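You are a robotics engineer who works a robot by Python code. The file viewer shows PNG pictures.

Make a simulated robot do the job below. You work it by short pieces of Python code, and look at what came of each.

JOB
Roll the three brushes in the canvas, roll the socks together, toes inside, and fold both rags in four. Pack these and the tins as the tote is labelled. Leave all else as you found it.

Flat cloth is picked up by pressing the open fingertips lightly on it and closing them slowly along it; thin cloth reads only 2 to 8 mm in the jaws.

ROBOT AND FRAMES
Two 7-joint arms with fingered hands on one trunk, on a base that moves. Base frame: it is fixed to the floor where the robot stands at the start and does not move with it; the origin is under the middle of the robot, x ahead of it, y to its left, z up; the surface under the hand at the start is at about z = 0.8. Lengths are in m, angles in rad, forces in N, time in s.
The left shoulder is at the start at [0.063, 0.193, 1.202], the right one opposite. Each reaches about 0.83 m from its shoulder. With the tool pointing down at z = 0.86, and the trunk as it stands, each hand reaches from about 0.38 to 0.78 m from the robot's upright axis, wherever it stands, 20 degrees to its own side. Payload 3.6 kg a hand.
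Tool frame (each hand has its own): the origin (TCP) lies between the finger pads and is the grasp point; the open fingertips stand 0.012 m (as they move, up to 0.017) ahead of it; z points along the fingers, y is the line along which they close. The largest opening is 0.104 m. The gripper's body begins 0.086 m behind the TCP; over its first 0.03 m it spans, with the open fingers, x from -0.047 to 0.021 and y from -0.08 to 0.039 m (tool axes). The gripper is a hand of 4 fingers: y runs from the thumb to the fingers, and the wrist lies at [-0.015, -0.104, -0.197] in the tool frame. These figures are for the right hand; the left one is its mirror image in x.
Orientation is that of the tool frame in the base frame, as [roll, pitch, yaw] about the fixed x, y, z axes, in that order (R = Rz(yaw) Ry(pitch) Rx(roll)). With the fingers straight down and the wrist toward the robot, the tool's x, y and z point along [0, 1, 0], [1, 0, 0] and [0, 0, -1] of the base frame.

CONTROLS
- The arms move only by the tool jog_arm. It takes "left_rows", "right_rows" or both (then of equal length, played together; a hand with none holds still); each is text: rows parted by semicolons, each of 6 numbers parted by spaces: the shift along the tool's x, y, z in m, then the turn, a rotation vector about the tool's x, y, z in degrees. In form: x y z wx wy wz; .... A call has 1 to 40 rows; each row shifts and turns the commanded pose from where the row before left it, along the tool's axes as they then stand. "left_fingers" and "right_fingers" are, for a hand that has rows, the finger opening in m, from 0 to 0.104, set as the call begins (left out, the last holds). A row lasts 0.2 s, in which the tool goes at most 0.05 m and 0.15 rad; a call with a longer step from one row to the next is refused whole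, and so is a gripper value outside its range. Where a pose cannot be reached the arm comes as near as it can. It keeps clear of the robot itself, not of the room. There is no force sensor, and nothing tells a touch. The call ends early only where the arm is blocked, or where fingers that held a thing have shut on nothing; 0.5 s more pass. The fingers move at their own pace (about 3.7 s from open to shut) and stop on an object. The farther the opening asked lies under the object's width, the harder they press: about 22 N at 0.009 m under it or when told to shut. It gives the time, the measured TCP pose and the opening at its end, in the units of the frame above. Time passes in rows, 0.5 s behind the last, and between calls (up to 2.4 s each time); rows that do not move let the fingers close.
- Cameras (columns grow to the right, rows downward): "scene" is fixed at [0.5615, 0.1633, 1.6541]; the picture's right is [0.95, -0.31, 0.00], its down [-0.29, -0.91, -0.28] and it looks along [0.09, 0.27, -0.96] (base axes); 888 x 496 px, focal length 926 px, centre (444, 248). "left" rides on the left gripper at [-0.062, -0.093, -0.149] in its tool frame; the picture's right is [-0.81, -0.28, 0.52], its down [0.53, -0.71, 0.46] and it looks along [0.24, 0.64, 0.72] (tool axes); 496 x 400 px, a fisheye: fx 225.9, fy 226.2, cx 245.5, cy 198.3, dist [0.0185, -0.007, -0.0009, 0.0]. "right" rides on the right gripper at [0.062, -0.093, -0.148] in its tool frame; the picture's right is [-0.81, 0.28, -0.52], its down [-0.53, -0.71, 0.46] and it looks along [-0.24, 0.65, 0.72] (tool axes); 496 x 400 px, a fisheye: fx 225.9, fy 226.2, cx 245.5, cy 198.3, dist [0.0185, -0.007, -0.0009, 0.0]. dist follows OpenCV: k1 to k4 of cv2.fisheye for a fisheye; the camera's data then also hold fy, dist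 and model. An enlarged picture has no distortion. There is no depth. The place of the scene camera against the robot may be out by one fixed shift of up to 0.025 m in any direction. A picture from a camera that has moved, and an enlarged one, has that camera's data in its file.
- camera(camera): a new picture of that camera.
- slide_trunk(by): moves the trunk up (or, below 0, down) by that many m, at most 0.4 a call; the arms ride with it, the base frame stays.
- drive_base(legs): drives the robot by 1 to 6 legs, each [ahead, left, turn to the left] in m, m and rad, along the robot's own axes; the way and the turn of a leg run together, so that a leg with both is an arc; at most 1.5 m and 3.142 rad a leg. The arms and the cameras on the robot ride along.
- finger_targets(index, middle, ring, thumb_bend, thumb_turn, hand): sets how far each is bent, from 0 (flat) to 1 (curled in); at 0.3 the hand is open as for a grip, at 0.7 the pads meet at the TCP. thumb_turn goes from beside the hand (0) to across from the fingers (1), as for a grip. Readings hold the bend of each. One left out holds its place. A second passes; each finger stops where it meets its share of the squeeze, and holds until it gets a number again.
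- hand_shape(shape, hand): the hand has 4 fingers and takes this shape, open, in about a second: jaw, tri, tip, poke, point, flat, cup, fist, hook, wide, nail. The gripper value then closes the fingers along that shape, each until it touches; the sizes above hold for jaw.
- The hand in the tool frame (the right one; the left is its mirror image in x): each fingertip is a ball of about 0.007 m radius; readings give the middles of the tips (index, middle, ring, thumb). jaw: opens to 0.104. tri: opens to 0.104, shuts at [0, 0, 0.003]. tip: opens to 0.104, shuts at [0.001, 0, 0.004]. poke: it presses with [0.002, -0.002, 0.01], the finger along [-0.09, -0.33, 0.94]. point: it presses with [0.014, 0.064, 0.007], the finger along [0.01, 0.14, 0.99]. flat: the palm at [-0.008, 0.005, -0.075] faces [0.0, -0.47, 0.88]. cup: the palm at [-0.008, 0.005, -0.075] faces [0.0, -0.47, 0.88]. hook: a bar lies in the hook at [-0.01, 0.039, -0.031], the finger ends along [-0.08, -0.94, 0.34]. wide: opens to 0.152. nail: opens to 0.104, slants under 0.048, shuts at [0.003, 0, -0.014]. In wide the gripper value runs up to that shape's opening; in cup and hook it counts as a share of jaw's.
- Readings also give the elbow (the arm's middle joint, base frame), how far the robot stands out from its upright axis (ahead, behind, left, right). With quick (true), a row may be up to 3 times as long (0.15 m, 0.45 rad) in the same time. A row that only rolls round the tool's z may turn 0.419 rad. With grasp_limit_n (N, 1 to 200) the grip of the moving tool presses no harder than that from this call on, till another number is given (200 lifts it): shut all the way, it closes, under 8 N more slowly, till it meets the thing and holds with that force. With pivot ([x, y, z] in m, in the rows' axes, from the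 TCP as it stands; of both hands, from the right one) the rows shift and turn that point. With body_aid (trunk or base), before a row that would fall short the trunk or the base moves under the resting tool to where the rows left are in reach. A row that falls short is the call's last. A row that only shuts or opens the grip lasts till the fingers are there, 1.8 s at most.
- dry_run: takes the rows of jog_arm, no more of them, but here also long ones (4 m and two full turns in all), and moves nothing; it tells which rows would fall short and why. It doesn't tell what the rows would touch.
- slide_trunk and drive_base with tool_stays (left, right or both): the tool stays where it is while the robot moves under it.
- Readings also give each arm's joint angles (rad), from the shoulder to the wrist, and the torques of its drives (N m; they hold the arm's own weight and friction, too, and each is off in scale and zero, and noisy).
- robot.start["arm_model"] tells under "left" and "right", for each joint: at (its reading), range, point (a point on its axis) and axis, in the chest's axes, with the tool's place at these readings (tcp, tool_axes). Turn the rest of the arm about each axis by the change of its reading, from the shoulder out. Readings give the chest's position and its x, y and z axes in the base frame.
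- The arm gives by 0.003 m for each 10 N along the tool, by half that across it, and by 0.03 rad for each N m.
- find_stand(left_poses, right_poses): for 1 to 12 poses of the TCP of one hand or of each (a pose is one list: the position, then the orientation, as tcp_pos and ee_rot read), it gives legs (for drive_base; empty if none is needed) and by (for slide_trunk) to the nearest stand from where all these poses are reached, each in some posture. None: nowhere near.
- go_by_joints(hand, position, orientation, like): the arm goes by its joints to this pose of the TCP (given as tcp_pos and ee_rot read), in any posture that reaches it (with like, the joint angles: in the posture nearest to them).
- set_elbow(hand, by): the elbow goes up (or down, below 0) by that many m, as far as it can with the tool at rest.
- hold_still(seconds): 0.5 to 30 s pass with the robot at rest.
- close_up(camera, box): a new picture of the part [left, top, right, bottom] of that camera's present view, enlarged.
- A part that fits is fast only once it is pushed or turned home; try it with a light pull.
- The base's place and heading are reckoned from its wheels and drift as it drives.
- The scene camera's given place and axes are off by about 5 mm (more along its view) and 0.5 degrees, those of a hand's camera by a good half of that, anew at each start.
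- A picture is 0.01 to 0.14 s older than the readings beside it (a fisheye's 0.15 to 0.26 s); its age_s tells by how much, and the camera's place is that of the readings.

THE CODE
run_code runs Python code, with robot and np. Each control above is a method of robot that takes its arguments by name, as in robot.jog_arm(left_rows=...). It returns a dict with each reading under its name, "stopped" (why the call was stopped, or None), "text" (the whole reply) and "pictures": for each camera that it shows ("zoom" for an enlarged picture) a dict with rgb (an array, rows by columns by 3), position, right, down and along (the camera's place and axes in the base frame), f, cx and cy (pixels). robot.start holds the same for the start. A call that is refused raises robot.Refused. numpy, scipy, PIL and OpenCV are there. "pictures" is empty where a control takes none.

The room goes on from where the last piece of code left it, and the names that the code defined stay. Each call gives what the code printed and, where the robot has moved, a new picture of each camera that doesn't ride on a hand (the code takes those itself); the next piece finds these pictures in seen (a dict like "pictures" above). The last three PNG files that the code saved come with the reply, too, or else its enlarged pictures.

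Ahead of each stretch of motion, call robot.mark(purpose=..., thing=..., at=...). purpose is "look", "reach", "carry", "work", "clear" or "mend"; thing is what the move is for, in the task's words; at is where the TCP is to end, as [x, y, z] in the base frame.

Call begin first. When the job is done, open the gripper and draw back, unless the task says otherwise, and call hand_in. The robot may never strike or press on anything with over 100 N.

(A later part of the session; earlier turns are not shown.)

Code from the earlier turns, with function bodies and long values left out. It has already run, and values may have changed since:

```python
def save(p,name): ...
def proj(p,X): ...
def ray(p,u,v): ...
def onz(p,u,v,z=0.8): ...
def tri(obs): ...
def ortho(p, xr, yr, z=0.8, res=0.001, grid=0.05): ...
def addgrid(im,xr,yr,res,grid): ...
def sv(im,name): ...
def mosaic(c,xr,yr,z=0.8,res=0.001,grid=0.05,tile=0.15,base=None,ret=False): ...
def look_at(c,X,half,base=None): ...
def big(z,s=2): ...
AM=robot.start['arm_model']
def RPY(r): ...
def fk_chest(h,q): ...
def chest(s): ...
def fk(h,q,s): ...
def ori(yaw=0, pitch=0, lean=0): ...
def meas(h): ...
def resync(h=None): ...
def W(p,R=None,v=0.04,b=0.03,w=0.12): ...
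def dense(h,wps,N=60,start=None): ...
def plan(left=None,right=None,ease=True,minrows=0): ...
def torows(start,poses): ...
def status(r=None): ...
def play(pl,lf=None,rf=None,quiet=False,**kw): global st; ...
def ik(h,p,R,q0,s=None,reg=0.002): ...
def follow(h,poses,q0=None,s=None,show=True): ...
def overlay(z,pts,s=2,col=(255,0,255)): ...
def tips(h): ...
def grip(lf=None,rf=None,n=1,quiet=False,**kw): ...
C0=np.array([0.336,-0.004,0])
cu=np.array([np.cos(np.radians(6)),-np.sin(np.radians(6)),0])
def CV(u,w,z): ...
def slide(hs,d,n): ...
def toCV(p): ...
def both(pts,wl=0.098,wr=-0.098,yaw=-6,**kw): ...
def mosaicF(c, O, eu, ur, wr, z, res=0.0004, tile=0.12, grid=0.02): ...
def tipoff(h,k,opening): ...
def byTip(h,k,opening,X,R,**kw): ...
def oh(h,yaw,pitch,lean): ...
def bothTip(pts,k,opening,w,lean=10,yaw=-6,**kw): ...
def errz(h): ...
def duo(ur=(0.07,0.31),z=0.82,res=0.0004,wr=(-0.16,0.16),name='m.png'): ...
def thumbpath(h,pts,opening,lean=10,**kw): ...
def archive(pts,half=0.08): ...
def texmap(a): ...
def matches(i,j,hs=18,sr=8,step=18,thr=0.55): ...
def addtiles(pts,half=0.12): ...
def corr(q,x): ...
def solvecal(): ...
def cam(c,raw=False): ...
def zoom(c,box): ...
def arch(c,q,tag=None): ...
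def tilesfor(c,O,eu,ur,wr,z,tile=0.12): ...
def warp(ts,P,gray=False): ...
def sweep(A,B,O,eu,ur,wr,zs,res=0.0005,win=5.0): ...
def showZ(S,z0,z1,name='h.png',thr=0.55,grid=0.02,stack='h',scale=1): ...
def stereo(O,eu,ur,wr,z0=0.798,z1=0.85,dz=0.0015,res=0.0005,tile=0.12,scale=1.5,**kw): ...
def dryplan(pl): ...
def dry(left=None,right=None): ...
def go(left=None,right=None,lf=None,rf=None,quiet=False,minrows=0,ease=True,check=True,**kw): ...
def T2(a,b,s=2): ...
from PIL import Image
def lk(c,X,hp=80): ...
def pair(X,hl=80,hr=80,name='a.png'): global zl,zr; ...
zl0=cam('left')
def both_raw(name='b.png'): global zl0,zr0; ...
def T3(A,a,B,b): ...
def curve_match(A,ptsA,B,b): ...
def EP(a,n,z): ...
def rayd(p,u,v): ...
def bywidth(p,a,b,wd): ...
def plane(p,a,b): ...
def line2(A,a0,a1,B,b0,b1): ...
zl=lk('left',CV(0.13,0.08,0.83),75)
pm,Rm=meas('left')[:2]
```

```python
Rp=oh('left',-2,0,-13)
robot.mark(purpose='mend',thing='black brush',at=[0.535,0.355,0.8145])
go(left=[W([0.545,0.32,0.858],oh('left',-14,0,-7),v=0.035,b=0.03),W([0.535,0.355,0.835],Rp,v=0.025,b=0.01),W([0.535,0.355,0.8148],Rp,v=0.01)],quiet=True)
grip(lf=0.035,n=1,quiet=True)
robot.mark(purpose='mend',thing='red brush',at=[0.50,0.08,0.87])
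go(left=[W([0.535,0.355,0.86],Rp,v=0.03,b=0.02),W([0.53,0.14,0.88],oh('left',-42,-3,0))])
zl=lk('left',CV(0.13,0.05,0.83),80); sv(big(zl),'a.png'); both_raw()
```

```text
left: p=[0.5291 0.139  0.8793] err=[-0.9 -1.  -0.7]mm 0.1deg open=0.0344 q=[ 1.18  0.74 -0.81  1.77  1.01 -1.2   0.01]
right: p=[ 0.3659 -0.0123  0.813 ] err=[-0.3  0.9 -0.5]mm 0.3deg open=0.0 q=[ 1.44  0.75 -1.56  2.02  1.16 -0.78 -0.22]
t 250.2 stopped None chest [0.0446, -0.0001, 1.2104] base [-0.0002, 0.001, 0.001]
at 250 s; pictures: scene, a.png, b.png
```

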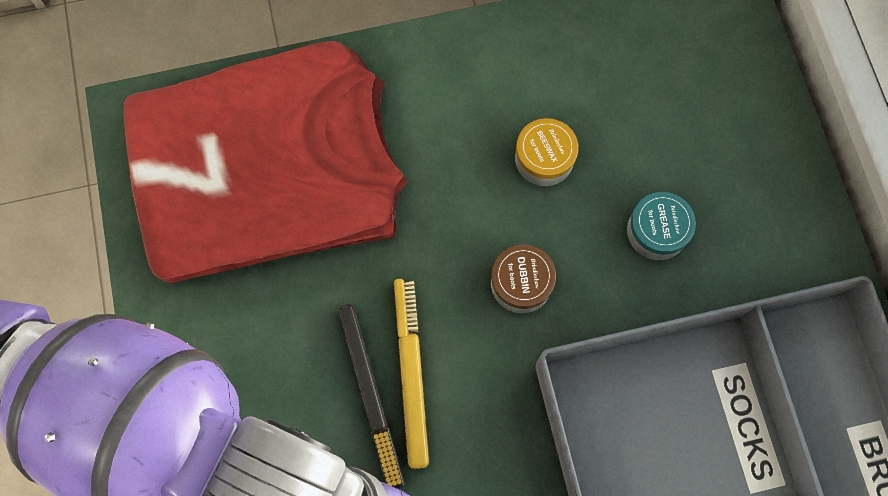

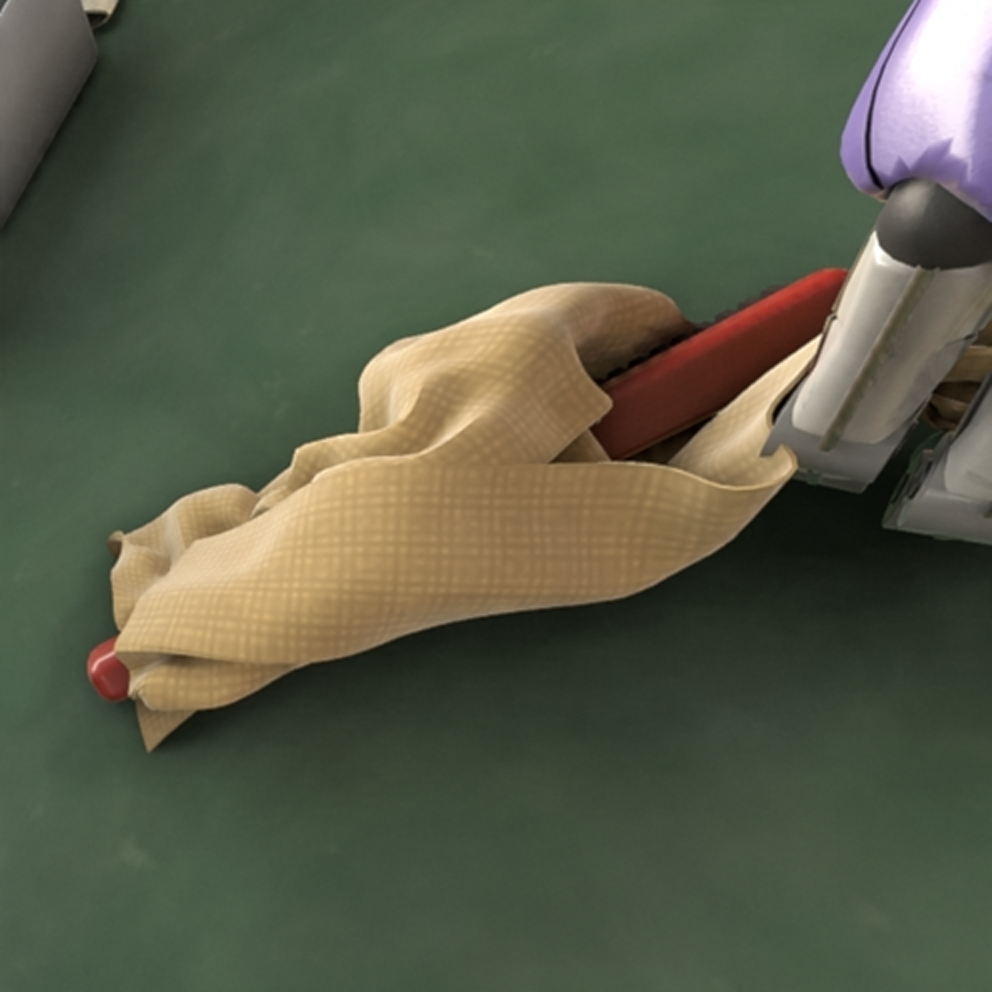

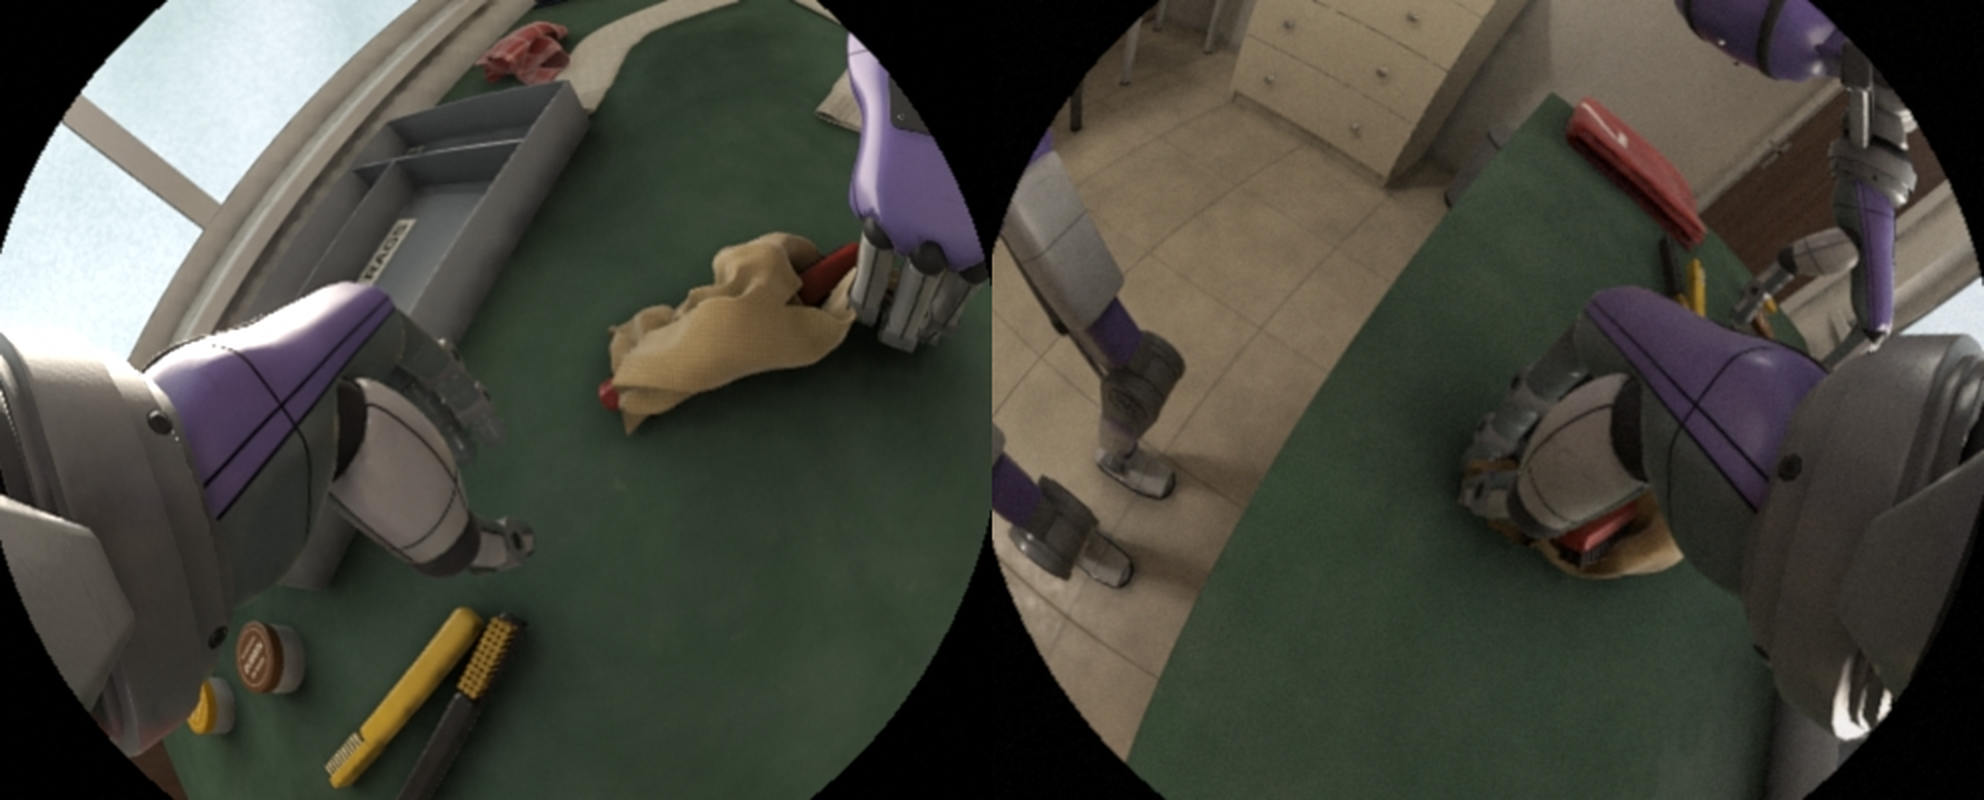

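```python
zr=zoom('right',[262,225,352,315]); 
Image.fromarray(np.hstack([np.array(big(zl)),np.array(big(zr))]).astype(np.uint8)).save('a.png')
print(AM['right'] if isinstance(AM,dict) else '')
```

```text
{'at': [1.72439, 0.38118, -1.38858, 1.99666, 0.70407, -1.71025, 1.46852], 'range': [[-1.15192, 2.96706], [-0.40143, 2.56563], [-2.56563, 2.56563], [0.03491, 2.51327], [-2.86234, 2.86234], [-2.00713, 2.00713], [-3.00197, 3.00197]], 'point': [[0.02, -0.1246, 0.0], [0.02, -0.1926, 0.0], [0.1059, -0.2274, 0.0133], [0.3159, -0.282, 0.0512], [0.3374, -0.1902, 0.0721], [0.3227, 0.0028, 0.1025], [0.3714, 0.0027, 0.0769]], 'axis': [[0.0, -1.0, 0.0], [0.1531, 0.0, -0.9882], [0.9173, -0.372, 0.1421], [-0.2172, -0.1682, 0.9615], [-0.075, 0.985, 0.1554], [0.4644, -0.1034, 0.8796], [0.8843, -0.0002, -0.4669]], 'slides': [False, False, False, False, False, False, False], 'tcp': [0.5011, 0.0178, -0.0316], 'tool_axes': [[0.0007, 1.0, 0.001], [0.9051, -0.0011, 0.4252], [0.4252, 0.0006, -0.9051]]}
at 250 s; pictures: a.png
```

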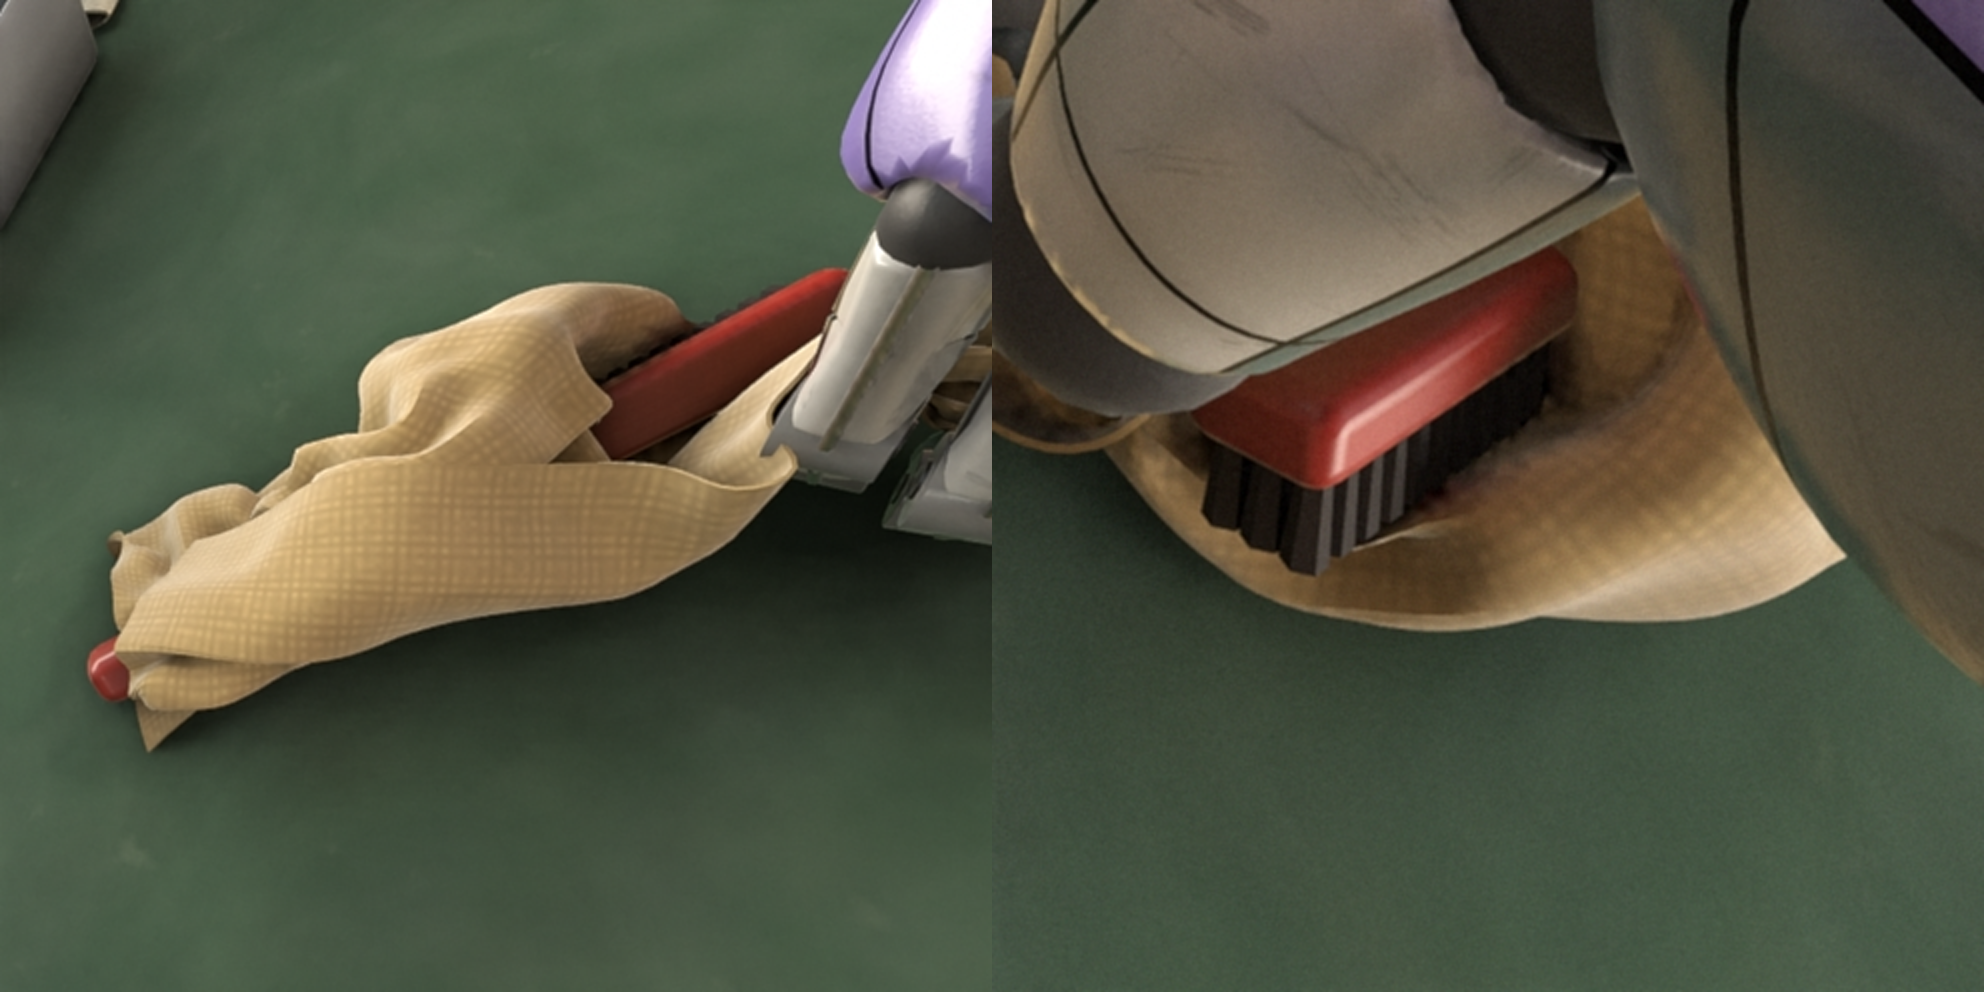

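```python
print(T3(zl,(828,272),zr,(343,412)))
print(T3(zl,(610,392),zr,(572,268)))
print(T3(zl,(575,287),zr,(851,555)))
for zz in [0.808,0.815,0.822]: print(np.round(toCV(onz(zl,100/2,668/2,zz)),4))
print(np.round(toCV(onz(zl,148/2,750/2,0.802)),4))
print([np.round(toCV(v),4) for v in tips('right')])
```

```text
(array([ 0.0681, -0.021 ,  0.8422]), array([0.0016, 0.0016]))
(array([0.094 , 0.0079, 0.84  ]), array([0.0009, 0.0009]))
(array([ 0.1094, -0.0124,  0.8523]), array([0.0038, 0.0038]))
[0.1858 0.0882 0.808 ]
[0.1823 0.0904 0.815 ]
[0.1787 0.0926 0.822 ]
[0.1649 0.1044 0.802 ]
[array([0.0242, 0.002 , 0.8084]), array([0.0422, 0.0006, 0.8099]), array([ 0.0572, -0.0024,  0.8144]), array([ 0.0311, -0.0111,  0.811 ])]
at 250 s; pictures: none, as the robot has not moved
```

```python
ar=np.array([0.725,0.688]); nr=np.array([0.688,-0.725]); Er=np.array([0.066,-0.018])
def RP(a,n,z):
    q=Er+a*ar+n*nr; return CV(q[0],q[1],z)
Rr=oh('right',127,0,0)
follow('right',[(RP(0.015,0,0.875),Rr),(RP(0.015,0,0.835),Rr)])
robot.mark(purpose='mend',thing='red brush',at=list(map(float,RP(0.015,0,0.836))))
grip(rf=0.042,n=1,quiet=True)
go(right=[W(CV(0.028,-0.008,0.865),oh('right',86,0,0),v=0.02,b=0.02),W(RP(0.008,0,0.882),Rr,v=0.02,w=0.14)],
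   left=[W(CV(0.20,0.11,0.885),oh('left',-42,-3,4),v=0.02)])
pair(CV(0.13,0.04,0.825),80,80); both_raw()
```

```text
[ 0.412 -0.02   0.875] [ 1.55  0.54 -1.34  1.63  1.79 -1.34 -1.24] err 0.000 0.00 elbow [ 0.32 -0.33  1.08]
[ 0.412 -0.02   0.835] [ 1.49  0.52 -1.37  1.56  1.75 -1.29 -1.31] err 0.000 0.00 elbow [ 0.31 -0.32  1.07]
left: p=[0.546  0.084  0.8844] err=[-0.4 -0.5 -0.6]mm 0.2deg open=0.0344 q=[ 1.25  0.58 -0.84  1.66  1.   -1.23  0.04]
right: p=[ 0.405  -0.0227  0.8816] err=[-1.1  1.2 -0.4]mm 0.4deg open=0.042 q=[ 1.64  0.58 -1.46  1.67  1.87 -1.25 -1.25]
t 253.7 stopped None chest [0.0442, -0.0001, 1.2114] base [-0.0002, 0.001, 0.001]
right pic starts at col 992 (992, 992, 3) (992, 992, 3)
at 254 s; pictures: scene, a.png, b.png
```

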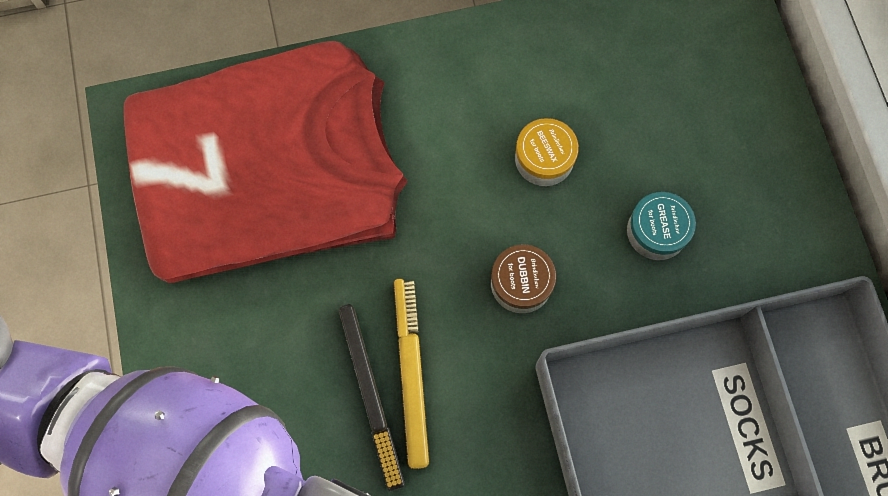

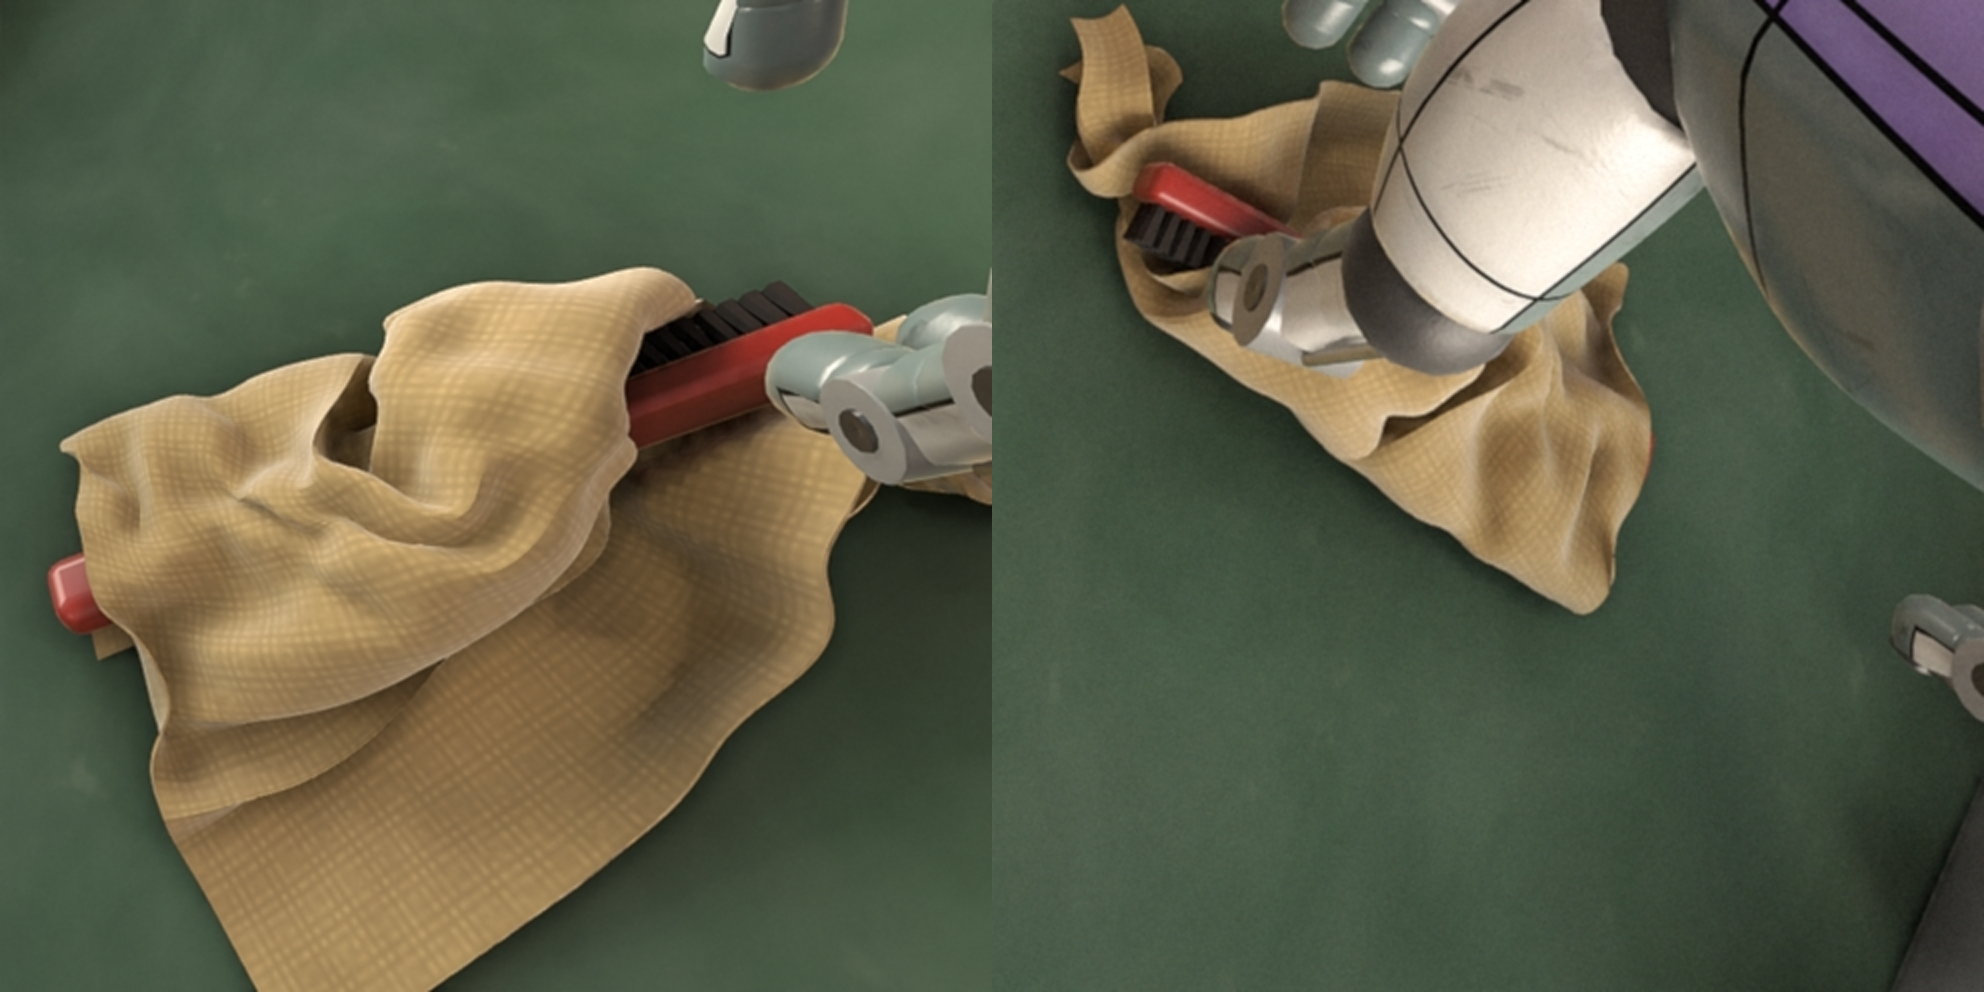

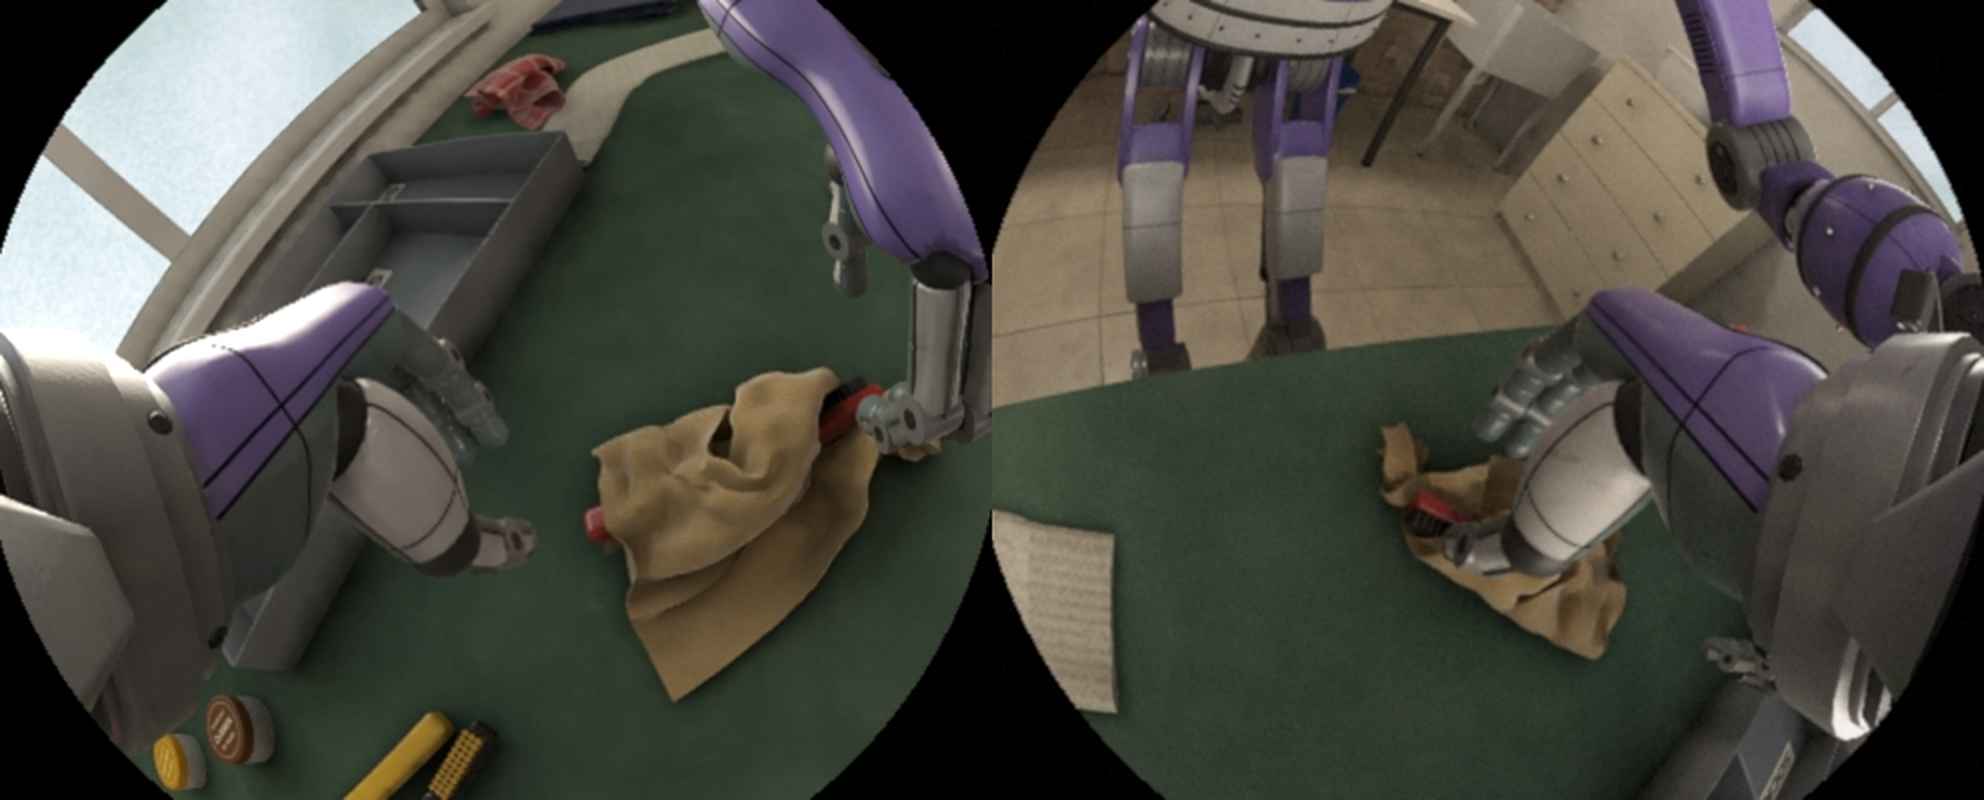

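```python
print('head',T3(zl,(838,308),zr,(158,172)))
print('bristle',T3(zl,(778,283),zr,(133,236)))
print('far fold',T3(zl,(62,447),zr,(600,610)))
print('pocket',T3(zl,(372,357),zr,(385,455)))
print('tip',T3(zl,(385,325),zr,(298,408)))
print('near fold',T3(zl,(152,765),zr,(630,268)))
for zz in [0.808,0.815]: print(np.round(toCV(onz(zl,66/2,592/2,zz)),4))
print('corner',np.round(toCV(onz(zl0,673/2,700/2,0.802)),4))
stereo(np.r_[C0[:2],0],cu,(0.0,0.24),(-0.07,0.17),z0=0.798,z1=0.86,dz=0.0015)
```

```text
head (array([ 0.0623, -0.016 ,  0.8319]), array([0.0027, 0.0027]))
bristle (array([ 0.0715, -0.0233,  0.8247]), array([0.0016, 0.0016]))
far fold (array([0.1972, 0.0655, 0.813 ]), array([0.0001, 0.0001]))
pocket (array([0.1357, 0.017 , 0.8229]), array([0.0009, 0.0009]))
tip (array([0.1278, 0.0053, 0.8162]), array([0.0084, 0.0084]))
near fold (array([0.1361, 0.1251, 0.8228]), array([0.0041, 0.0041]))
[0.1792 0.1    0.808 ]
[0.1769 0.1005 0.815 ]
corner [0.0961 0.1601 0.802 ]
at 254 s; pictures: h.png
```

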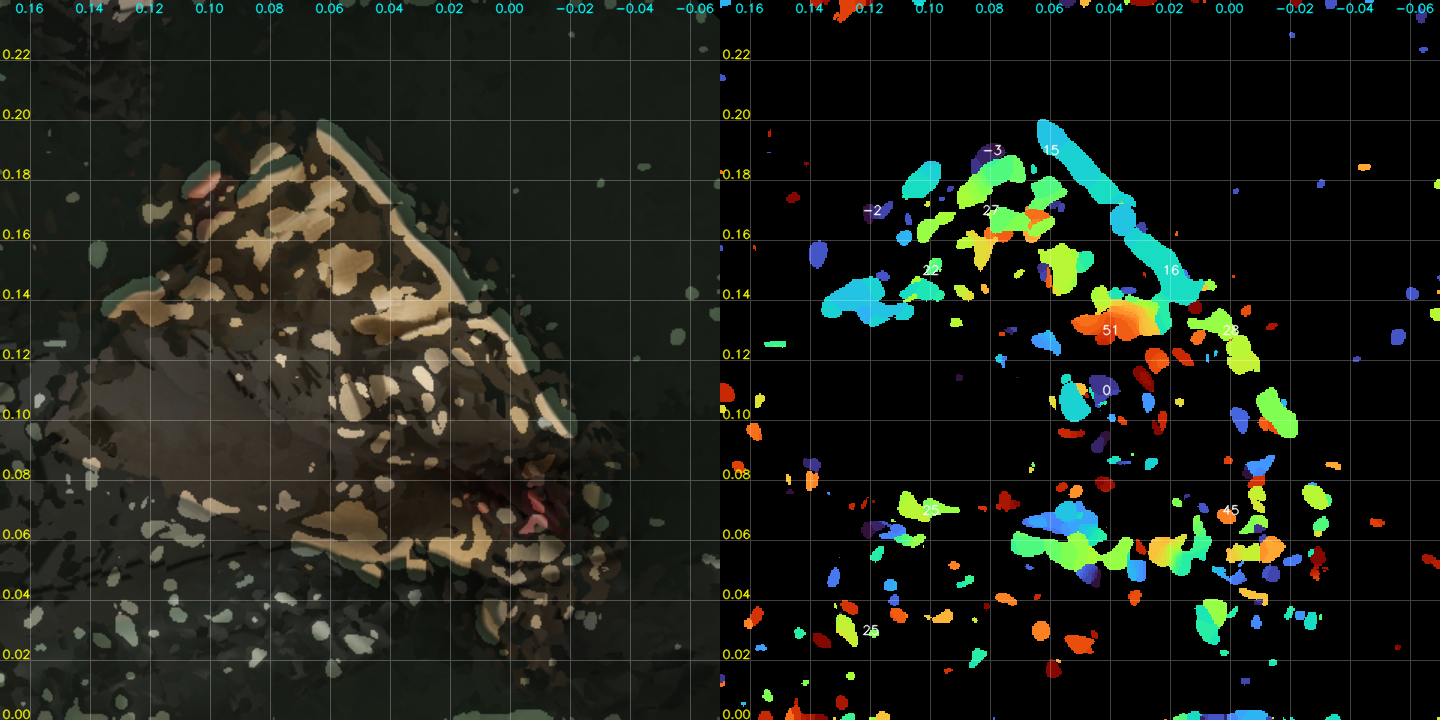

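```python
st=robot.hand_shape(shape='tri',hand='right')
print(st['text'][:1500])
```

```text
clock: 254.6
left_tcp_pos: [0.5459, 0.0843, 0.8844]
left_ee_rot: [-3.089, 0.068, 0.839]
left_opening: 0.0344
left_shape: jaw
left_bend: [0.56, 0.57, 0.56, 0.56, 1.0]
left_fingertips: [[-0.0062, 0.0235, 0.0037], [0.011, 0.0244, 0.0047], [0.0283, 0.0251, 0.0001], [0.0002, -0.026, 0.0023]]
left_joint angles: [1.248, 0.581, -0.838, 1.655, 1.002, -1.23, 0.045]
left_joint torques: [14.62, 2.44, 5.85, 4.53, 0.14, 0.49, 0.13]
left_elbow: [0.273, 0.346, 1.029]
right_tcp_pos: [0.405, -0.0228, 0.8815]
right_ee_rot: [3.136, 0.002, -2.499]
right_opening: 0.1006
right_shape: tri
right_bend: [0.32, 0.3, 0.92, 0.31, 0.97]
right_fingertips: [[0.0088, 0.0567, 0.0033], [-0.0091, 0.0588, 0.0048], [-0.0255, -0.0069, -0.0508], [-0.0002, -0.0581, 0.0017]]
right_joint angles: [1.639, 0.579, -1.463, 1.672, 1.868, -1.253, -1.248]
right_joint torques: [15.82, 0.85, 6.69, 1.2, 0.7, 0.68, 0.16]
right_elbow: [0.322, -0.339, 1.106]
trunk travel left (down, up): [-0.434, 0.103]
robot x, y, heading: [-0.0002, 0.001, 0.001]
stands out: [0.62, 0.26, 0.42, 0.41]
chest position: [0.0442, -0.0, 1.2114]
chest axes: [[0.9058, 0.0, -0.4237], [0.0, 1.0, 0.0], [0.4237, 0.0, 0.9058]]
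at 255 s; pictures: scene
```

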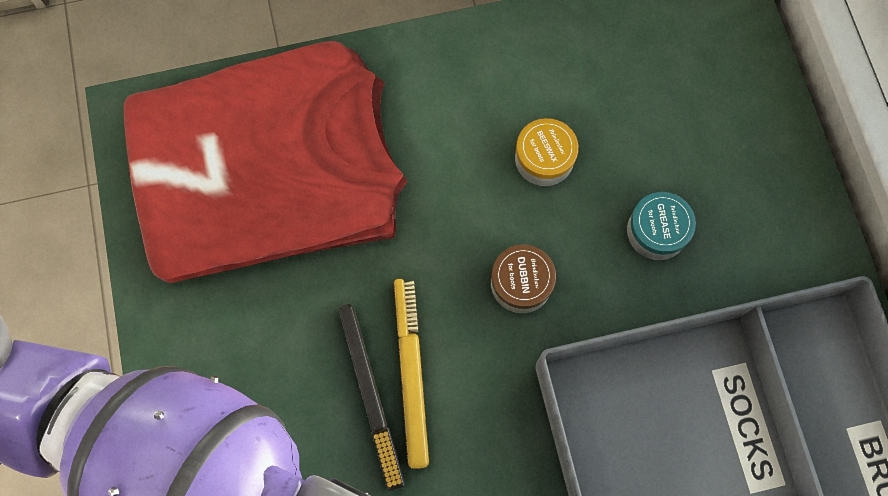

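```python
m=mosaicF('left',np.r_[C0[:2],0],cu,(0.02,0.22),(0.0,0.2),0.803,res=0.00025,tile=0.1)
sv(m,'m.png')
```

```text
at 255 s; pictures: m.png
```

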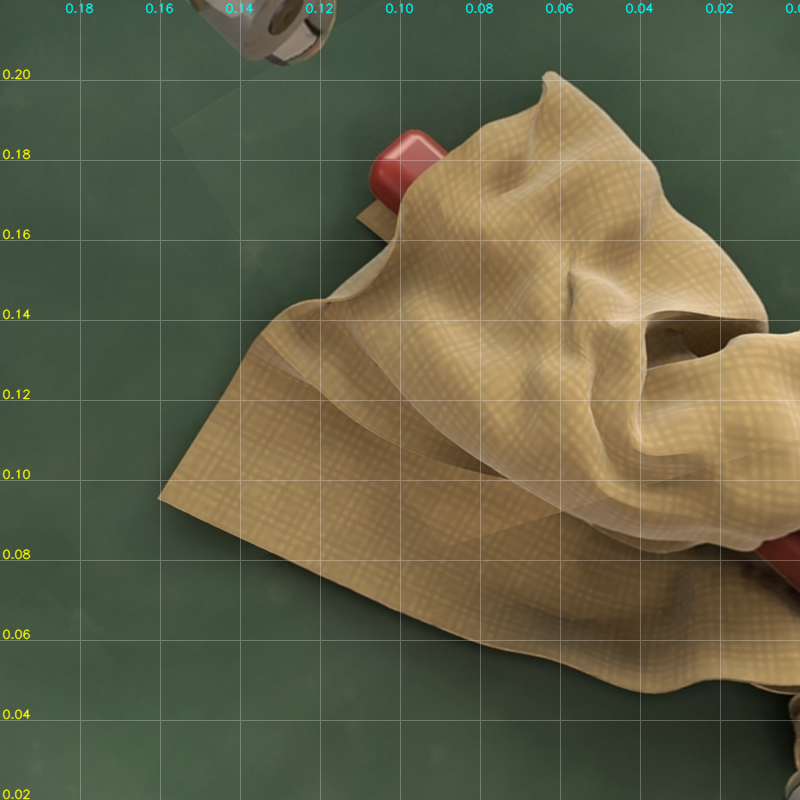

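```python
RLc=oh('left',8,-0.5,6)
PLc=CV(0.107,0.121,0.8118)
Gr=RP(0.011,0.001,0.8285)
Lw=[W(CV(0.125,0.125,0.865),RLc,v=0.025,w=0.14,b=0.02),W(CV(0.107,0.121,0.835),RLc,v=0.02,b=0.01),W(PLc,RLc,v=0.01)]
Rw=[W(Gr+[0,0,0.035],Rr,v=0.006),W(Gr,Rr,v=0.008)]
grip(rf=0.036,n=1,quiet=True)
go(left=Lw,right=Rw,lf=0.038,rf=0.036)
pair(CV(0.085,0.04,0.82),100,90)
```

```text
left: p=[0.4553 0.1046 0.8131] err=[ 0.2 -0.6  1.3]mm 0.4deg open=0.0389 q=[ 0.81  0.62 -0.84  2.09  0.17 -1.44  1.14]
right: p=[ 0.4083 -0.0221  0.8278] err=[-0.8  0.8 -0.7]mm 0.4deg open=0.0363 q=[ 1.55  0.54 -1.48  1.57  1.82 -1.21 -1.34]
t 259.3 stopped None chest [0.044, -0.0, 1.2113] base [-0.0002, 0.001, 0.001]
right pic starts at col 992 (992, 992, 3) (992, 992, 3)
at 259 s; pictures: scene, a.png
```

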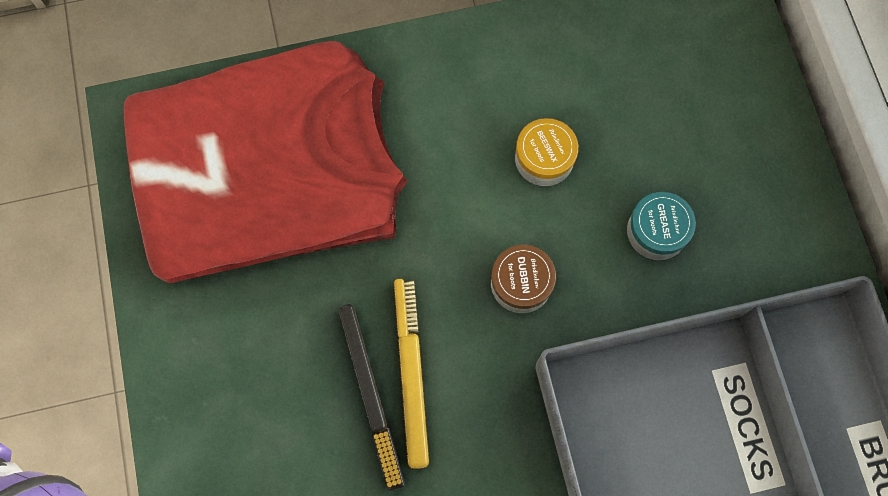

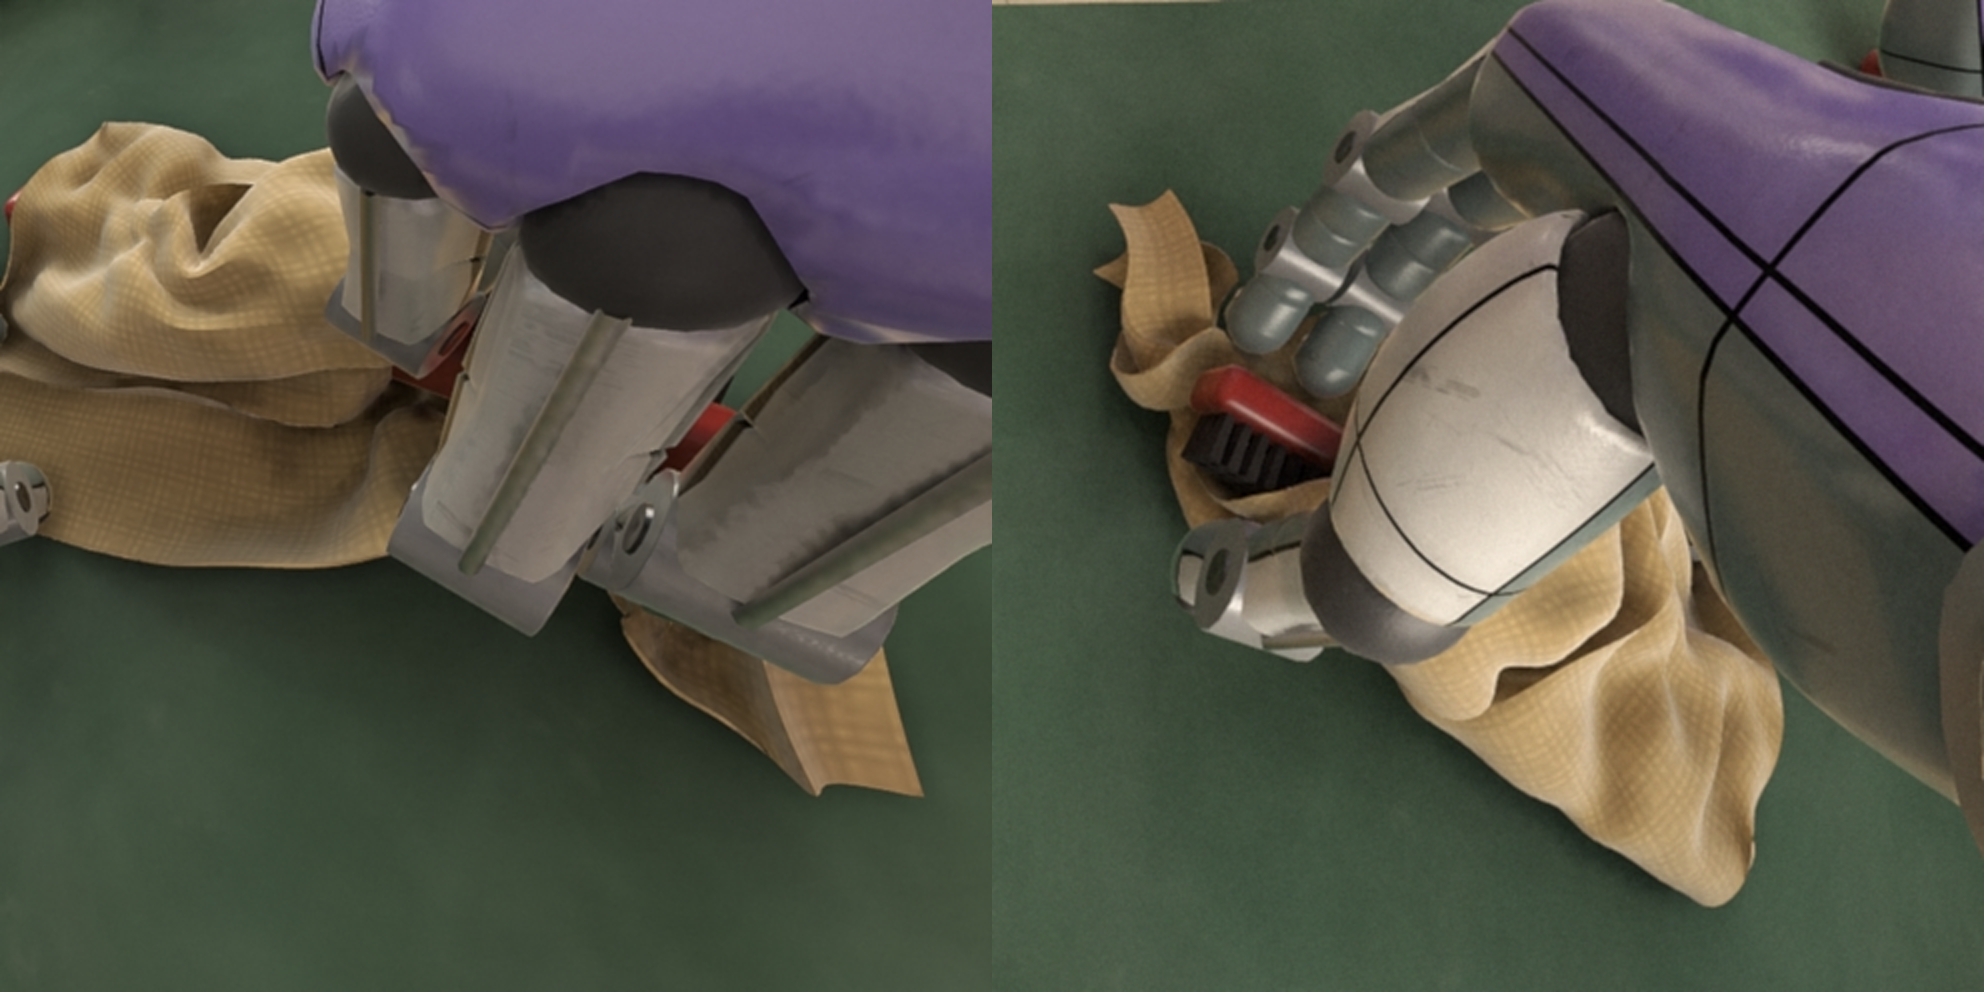

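```python
Gr=RP(0.009,0.001,0.8305)
go(right=[W(Gr,Rr,v=0.002)],left=[W(PLc+[0,0,0.0003],RLc,v=0.002)],lf=0.02,rf=0.0,minrows=5,grasp_limit_n=6,quiet=True)
status()
pair(CV(0.085,0.04,0.82),100,90)
zl=lk('left',PLc,60); sv(big(zl),'b.png')
```

```text
STOPPED stopped in row 1 (left hand): the held thing left the tool; the commanded pose is now the measured one
left: p=[0.4552 0.1046 0.8142] err=[ 0.1 -0.6  2.1]mm 0.5deg open=0.0193 q=[ 0.81  0.62 -0.84  2.09  0.17 -1.44  1.14]
right: p=[ 0.4083 -0.0221  0.828 ] err=[ 0.8  2.  -2.5]mm 0.4deg open=0.0126 q=[ 1.55  0.54 -1.48  1.57  1.82 -1.21 -1.34]
t 261.7 stopped stopped in row 1 (left hand): the held thing left the tool; the commanded pose is now the measured one chest [0.0441, -0.0, 1.2112] base [-0.0002, 0.001, 0.001]
Traceback (most recent call last):
  File "code119", line 2, in <module>
    go(right=[W(Gr,Rr,v=0.002)],left=[W(PLc+[0,0,0.0003],RLc,v=0.002)],lf=0.02,rf=0.0,minrows=5,grasp_limit_n=6,quiet=True)
    ~~^^^^^^^^^^^^^^^^^^^^^^^^^^^^^^^^^^^^^^^^^^^^^^^^^^^^^^^^^^^^^^^^^^^^^^^^^^^^^^^^^^^^^^^^^^^^^^^^^^^^^^^^^^^^^^^^^^^^^
  File "code71", line 12, in go
    return play(pl,lf,rf,quiet,**kw)
  File "code7", line 73, in play
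    print('STOPPED',r['stopped']); status(); resync(); raise RuntimeError('stopped')
                                                       ^^^^^^^^^^^^^^^^^^^^^^^^^^^^^
RuntimeError: stopped
at 262 s; pictures: scene
```

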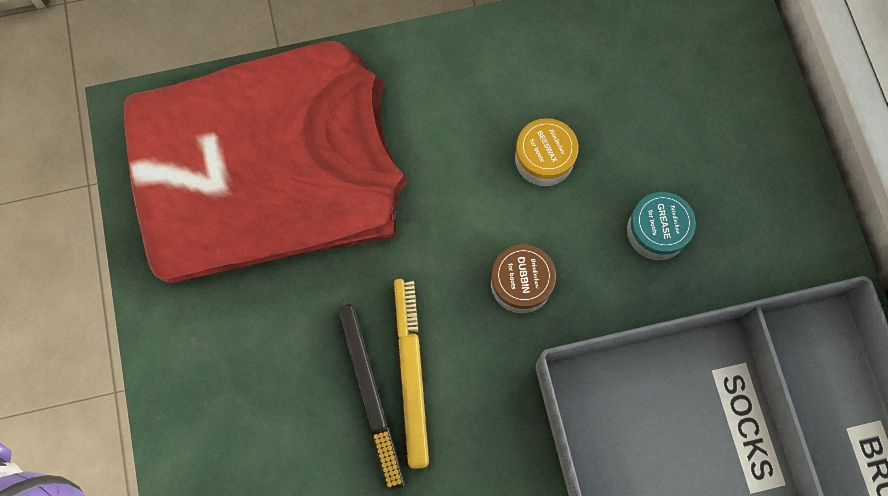

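```python
zl=lk('left',PLc,55); zr=lk('right',Gr,55)
Image.fromarray(np.hstack([np.array(big(zl)),np.array(big(zr))]).astype(np.uint8)).save('a.png')
```

```text
at 262 s; pictures: a.png
```

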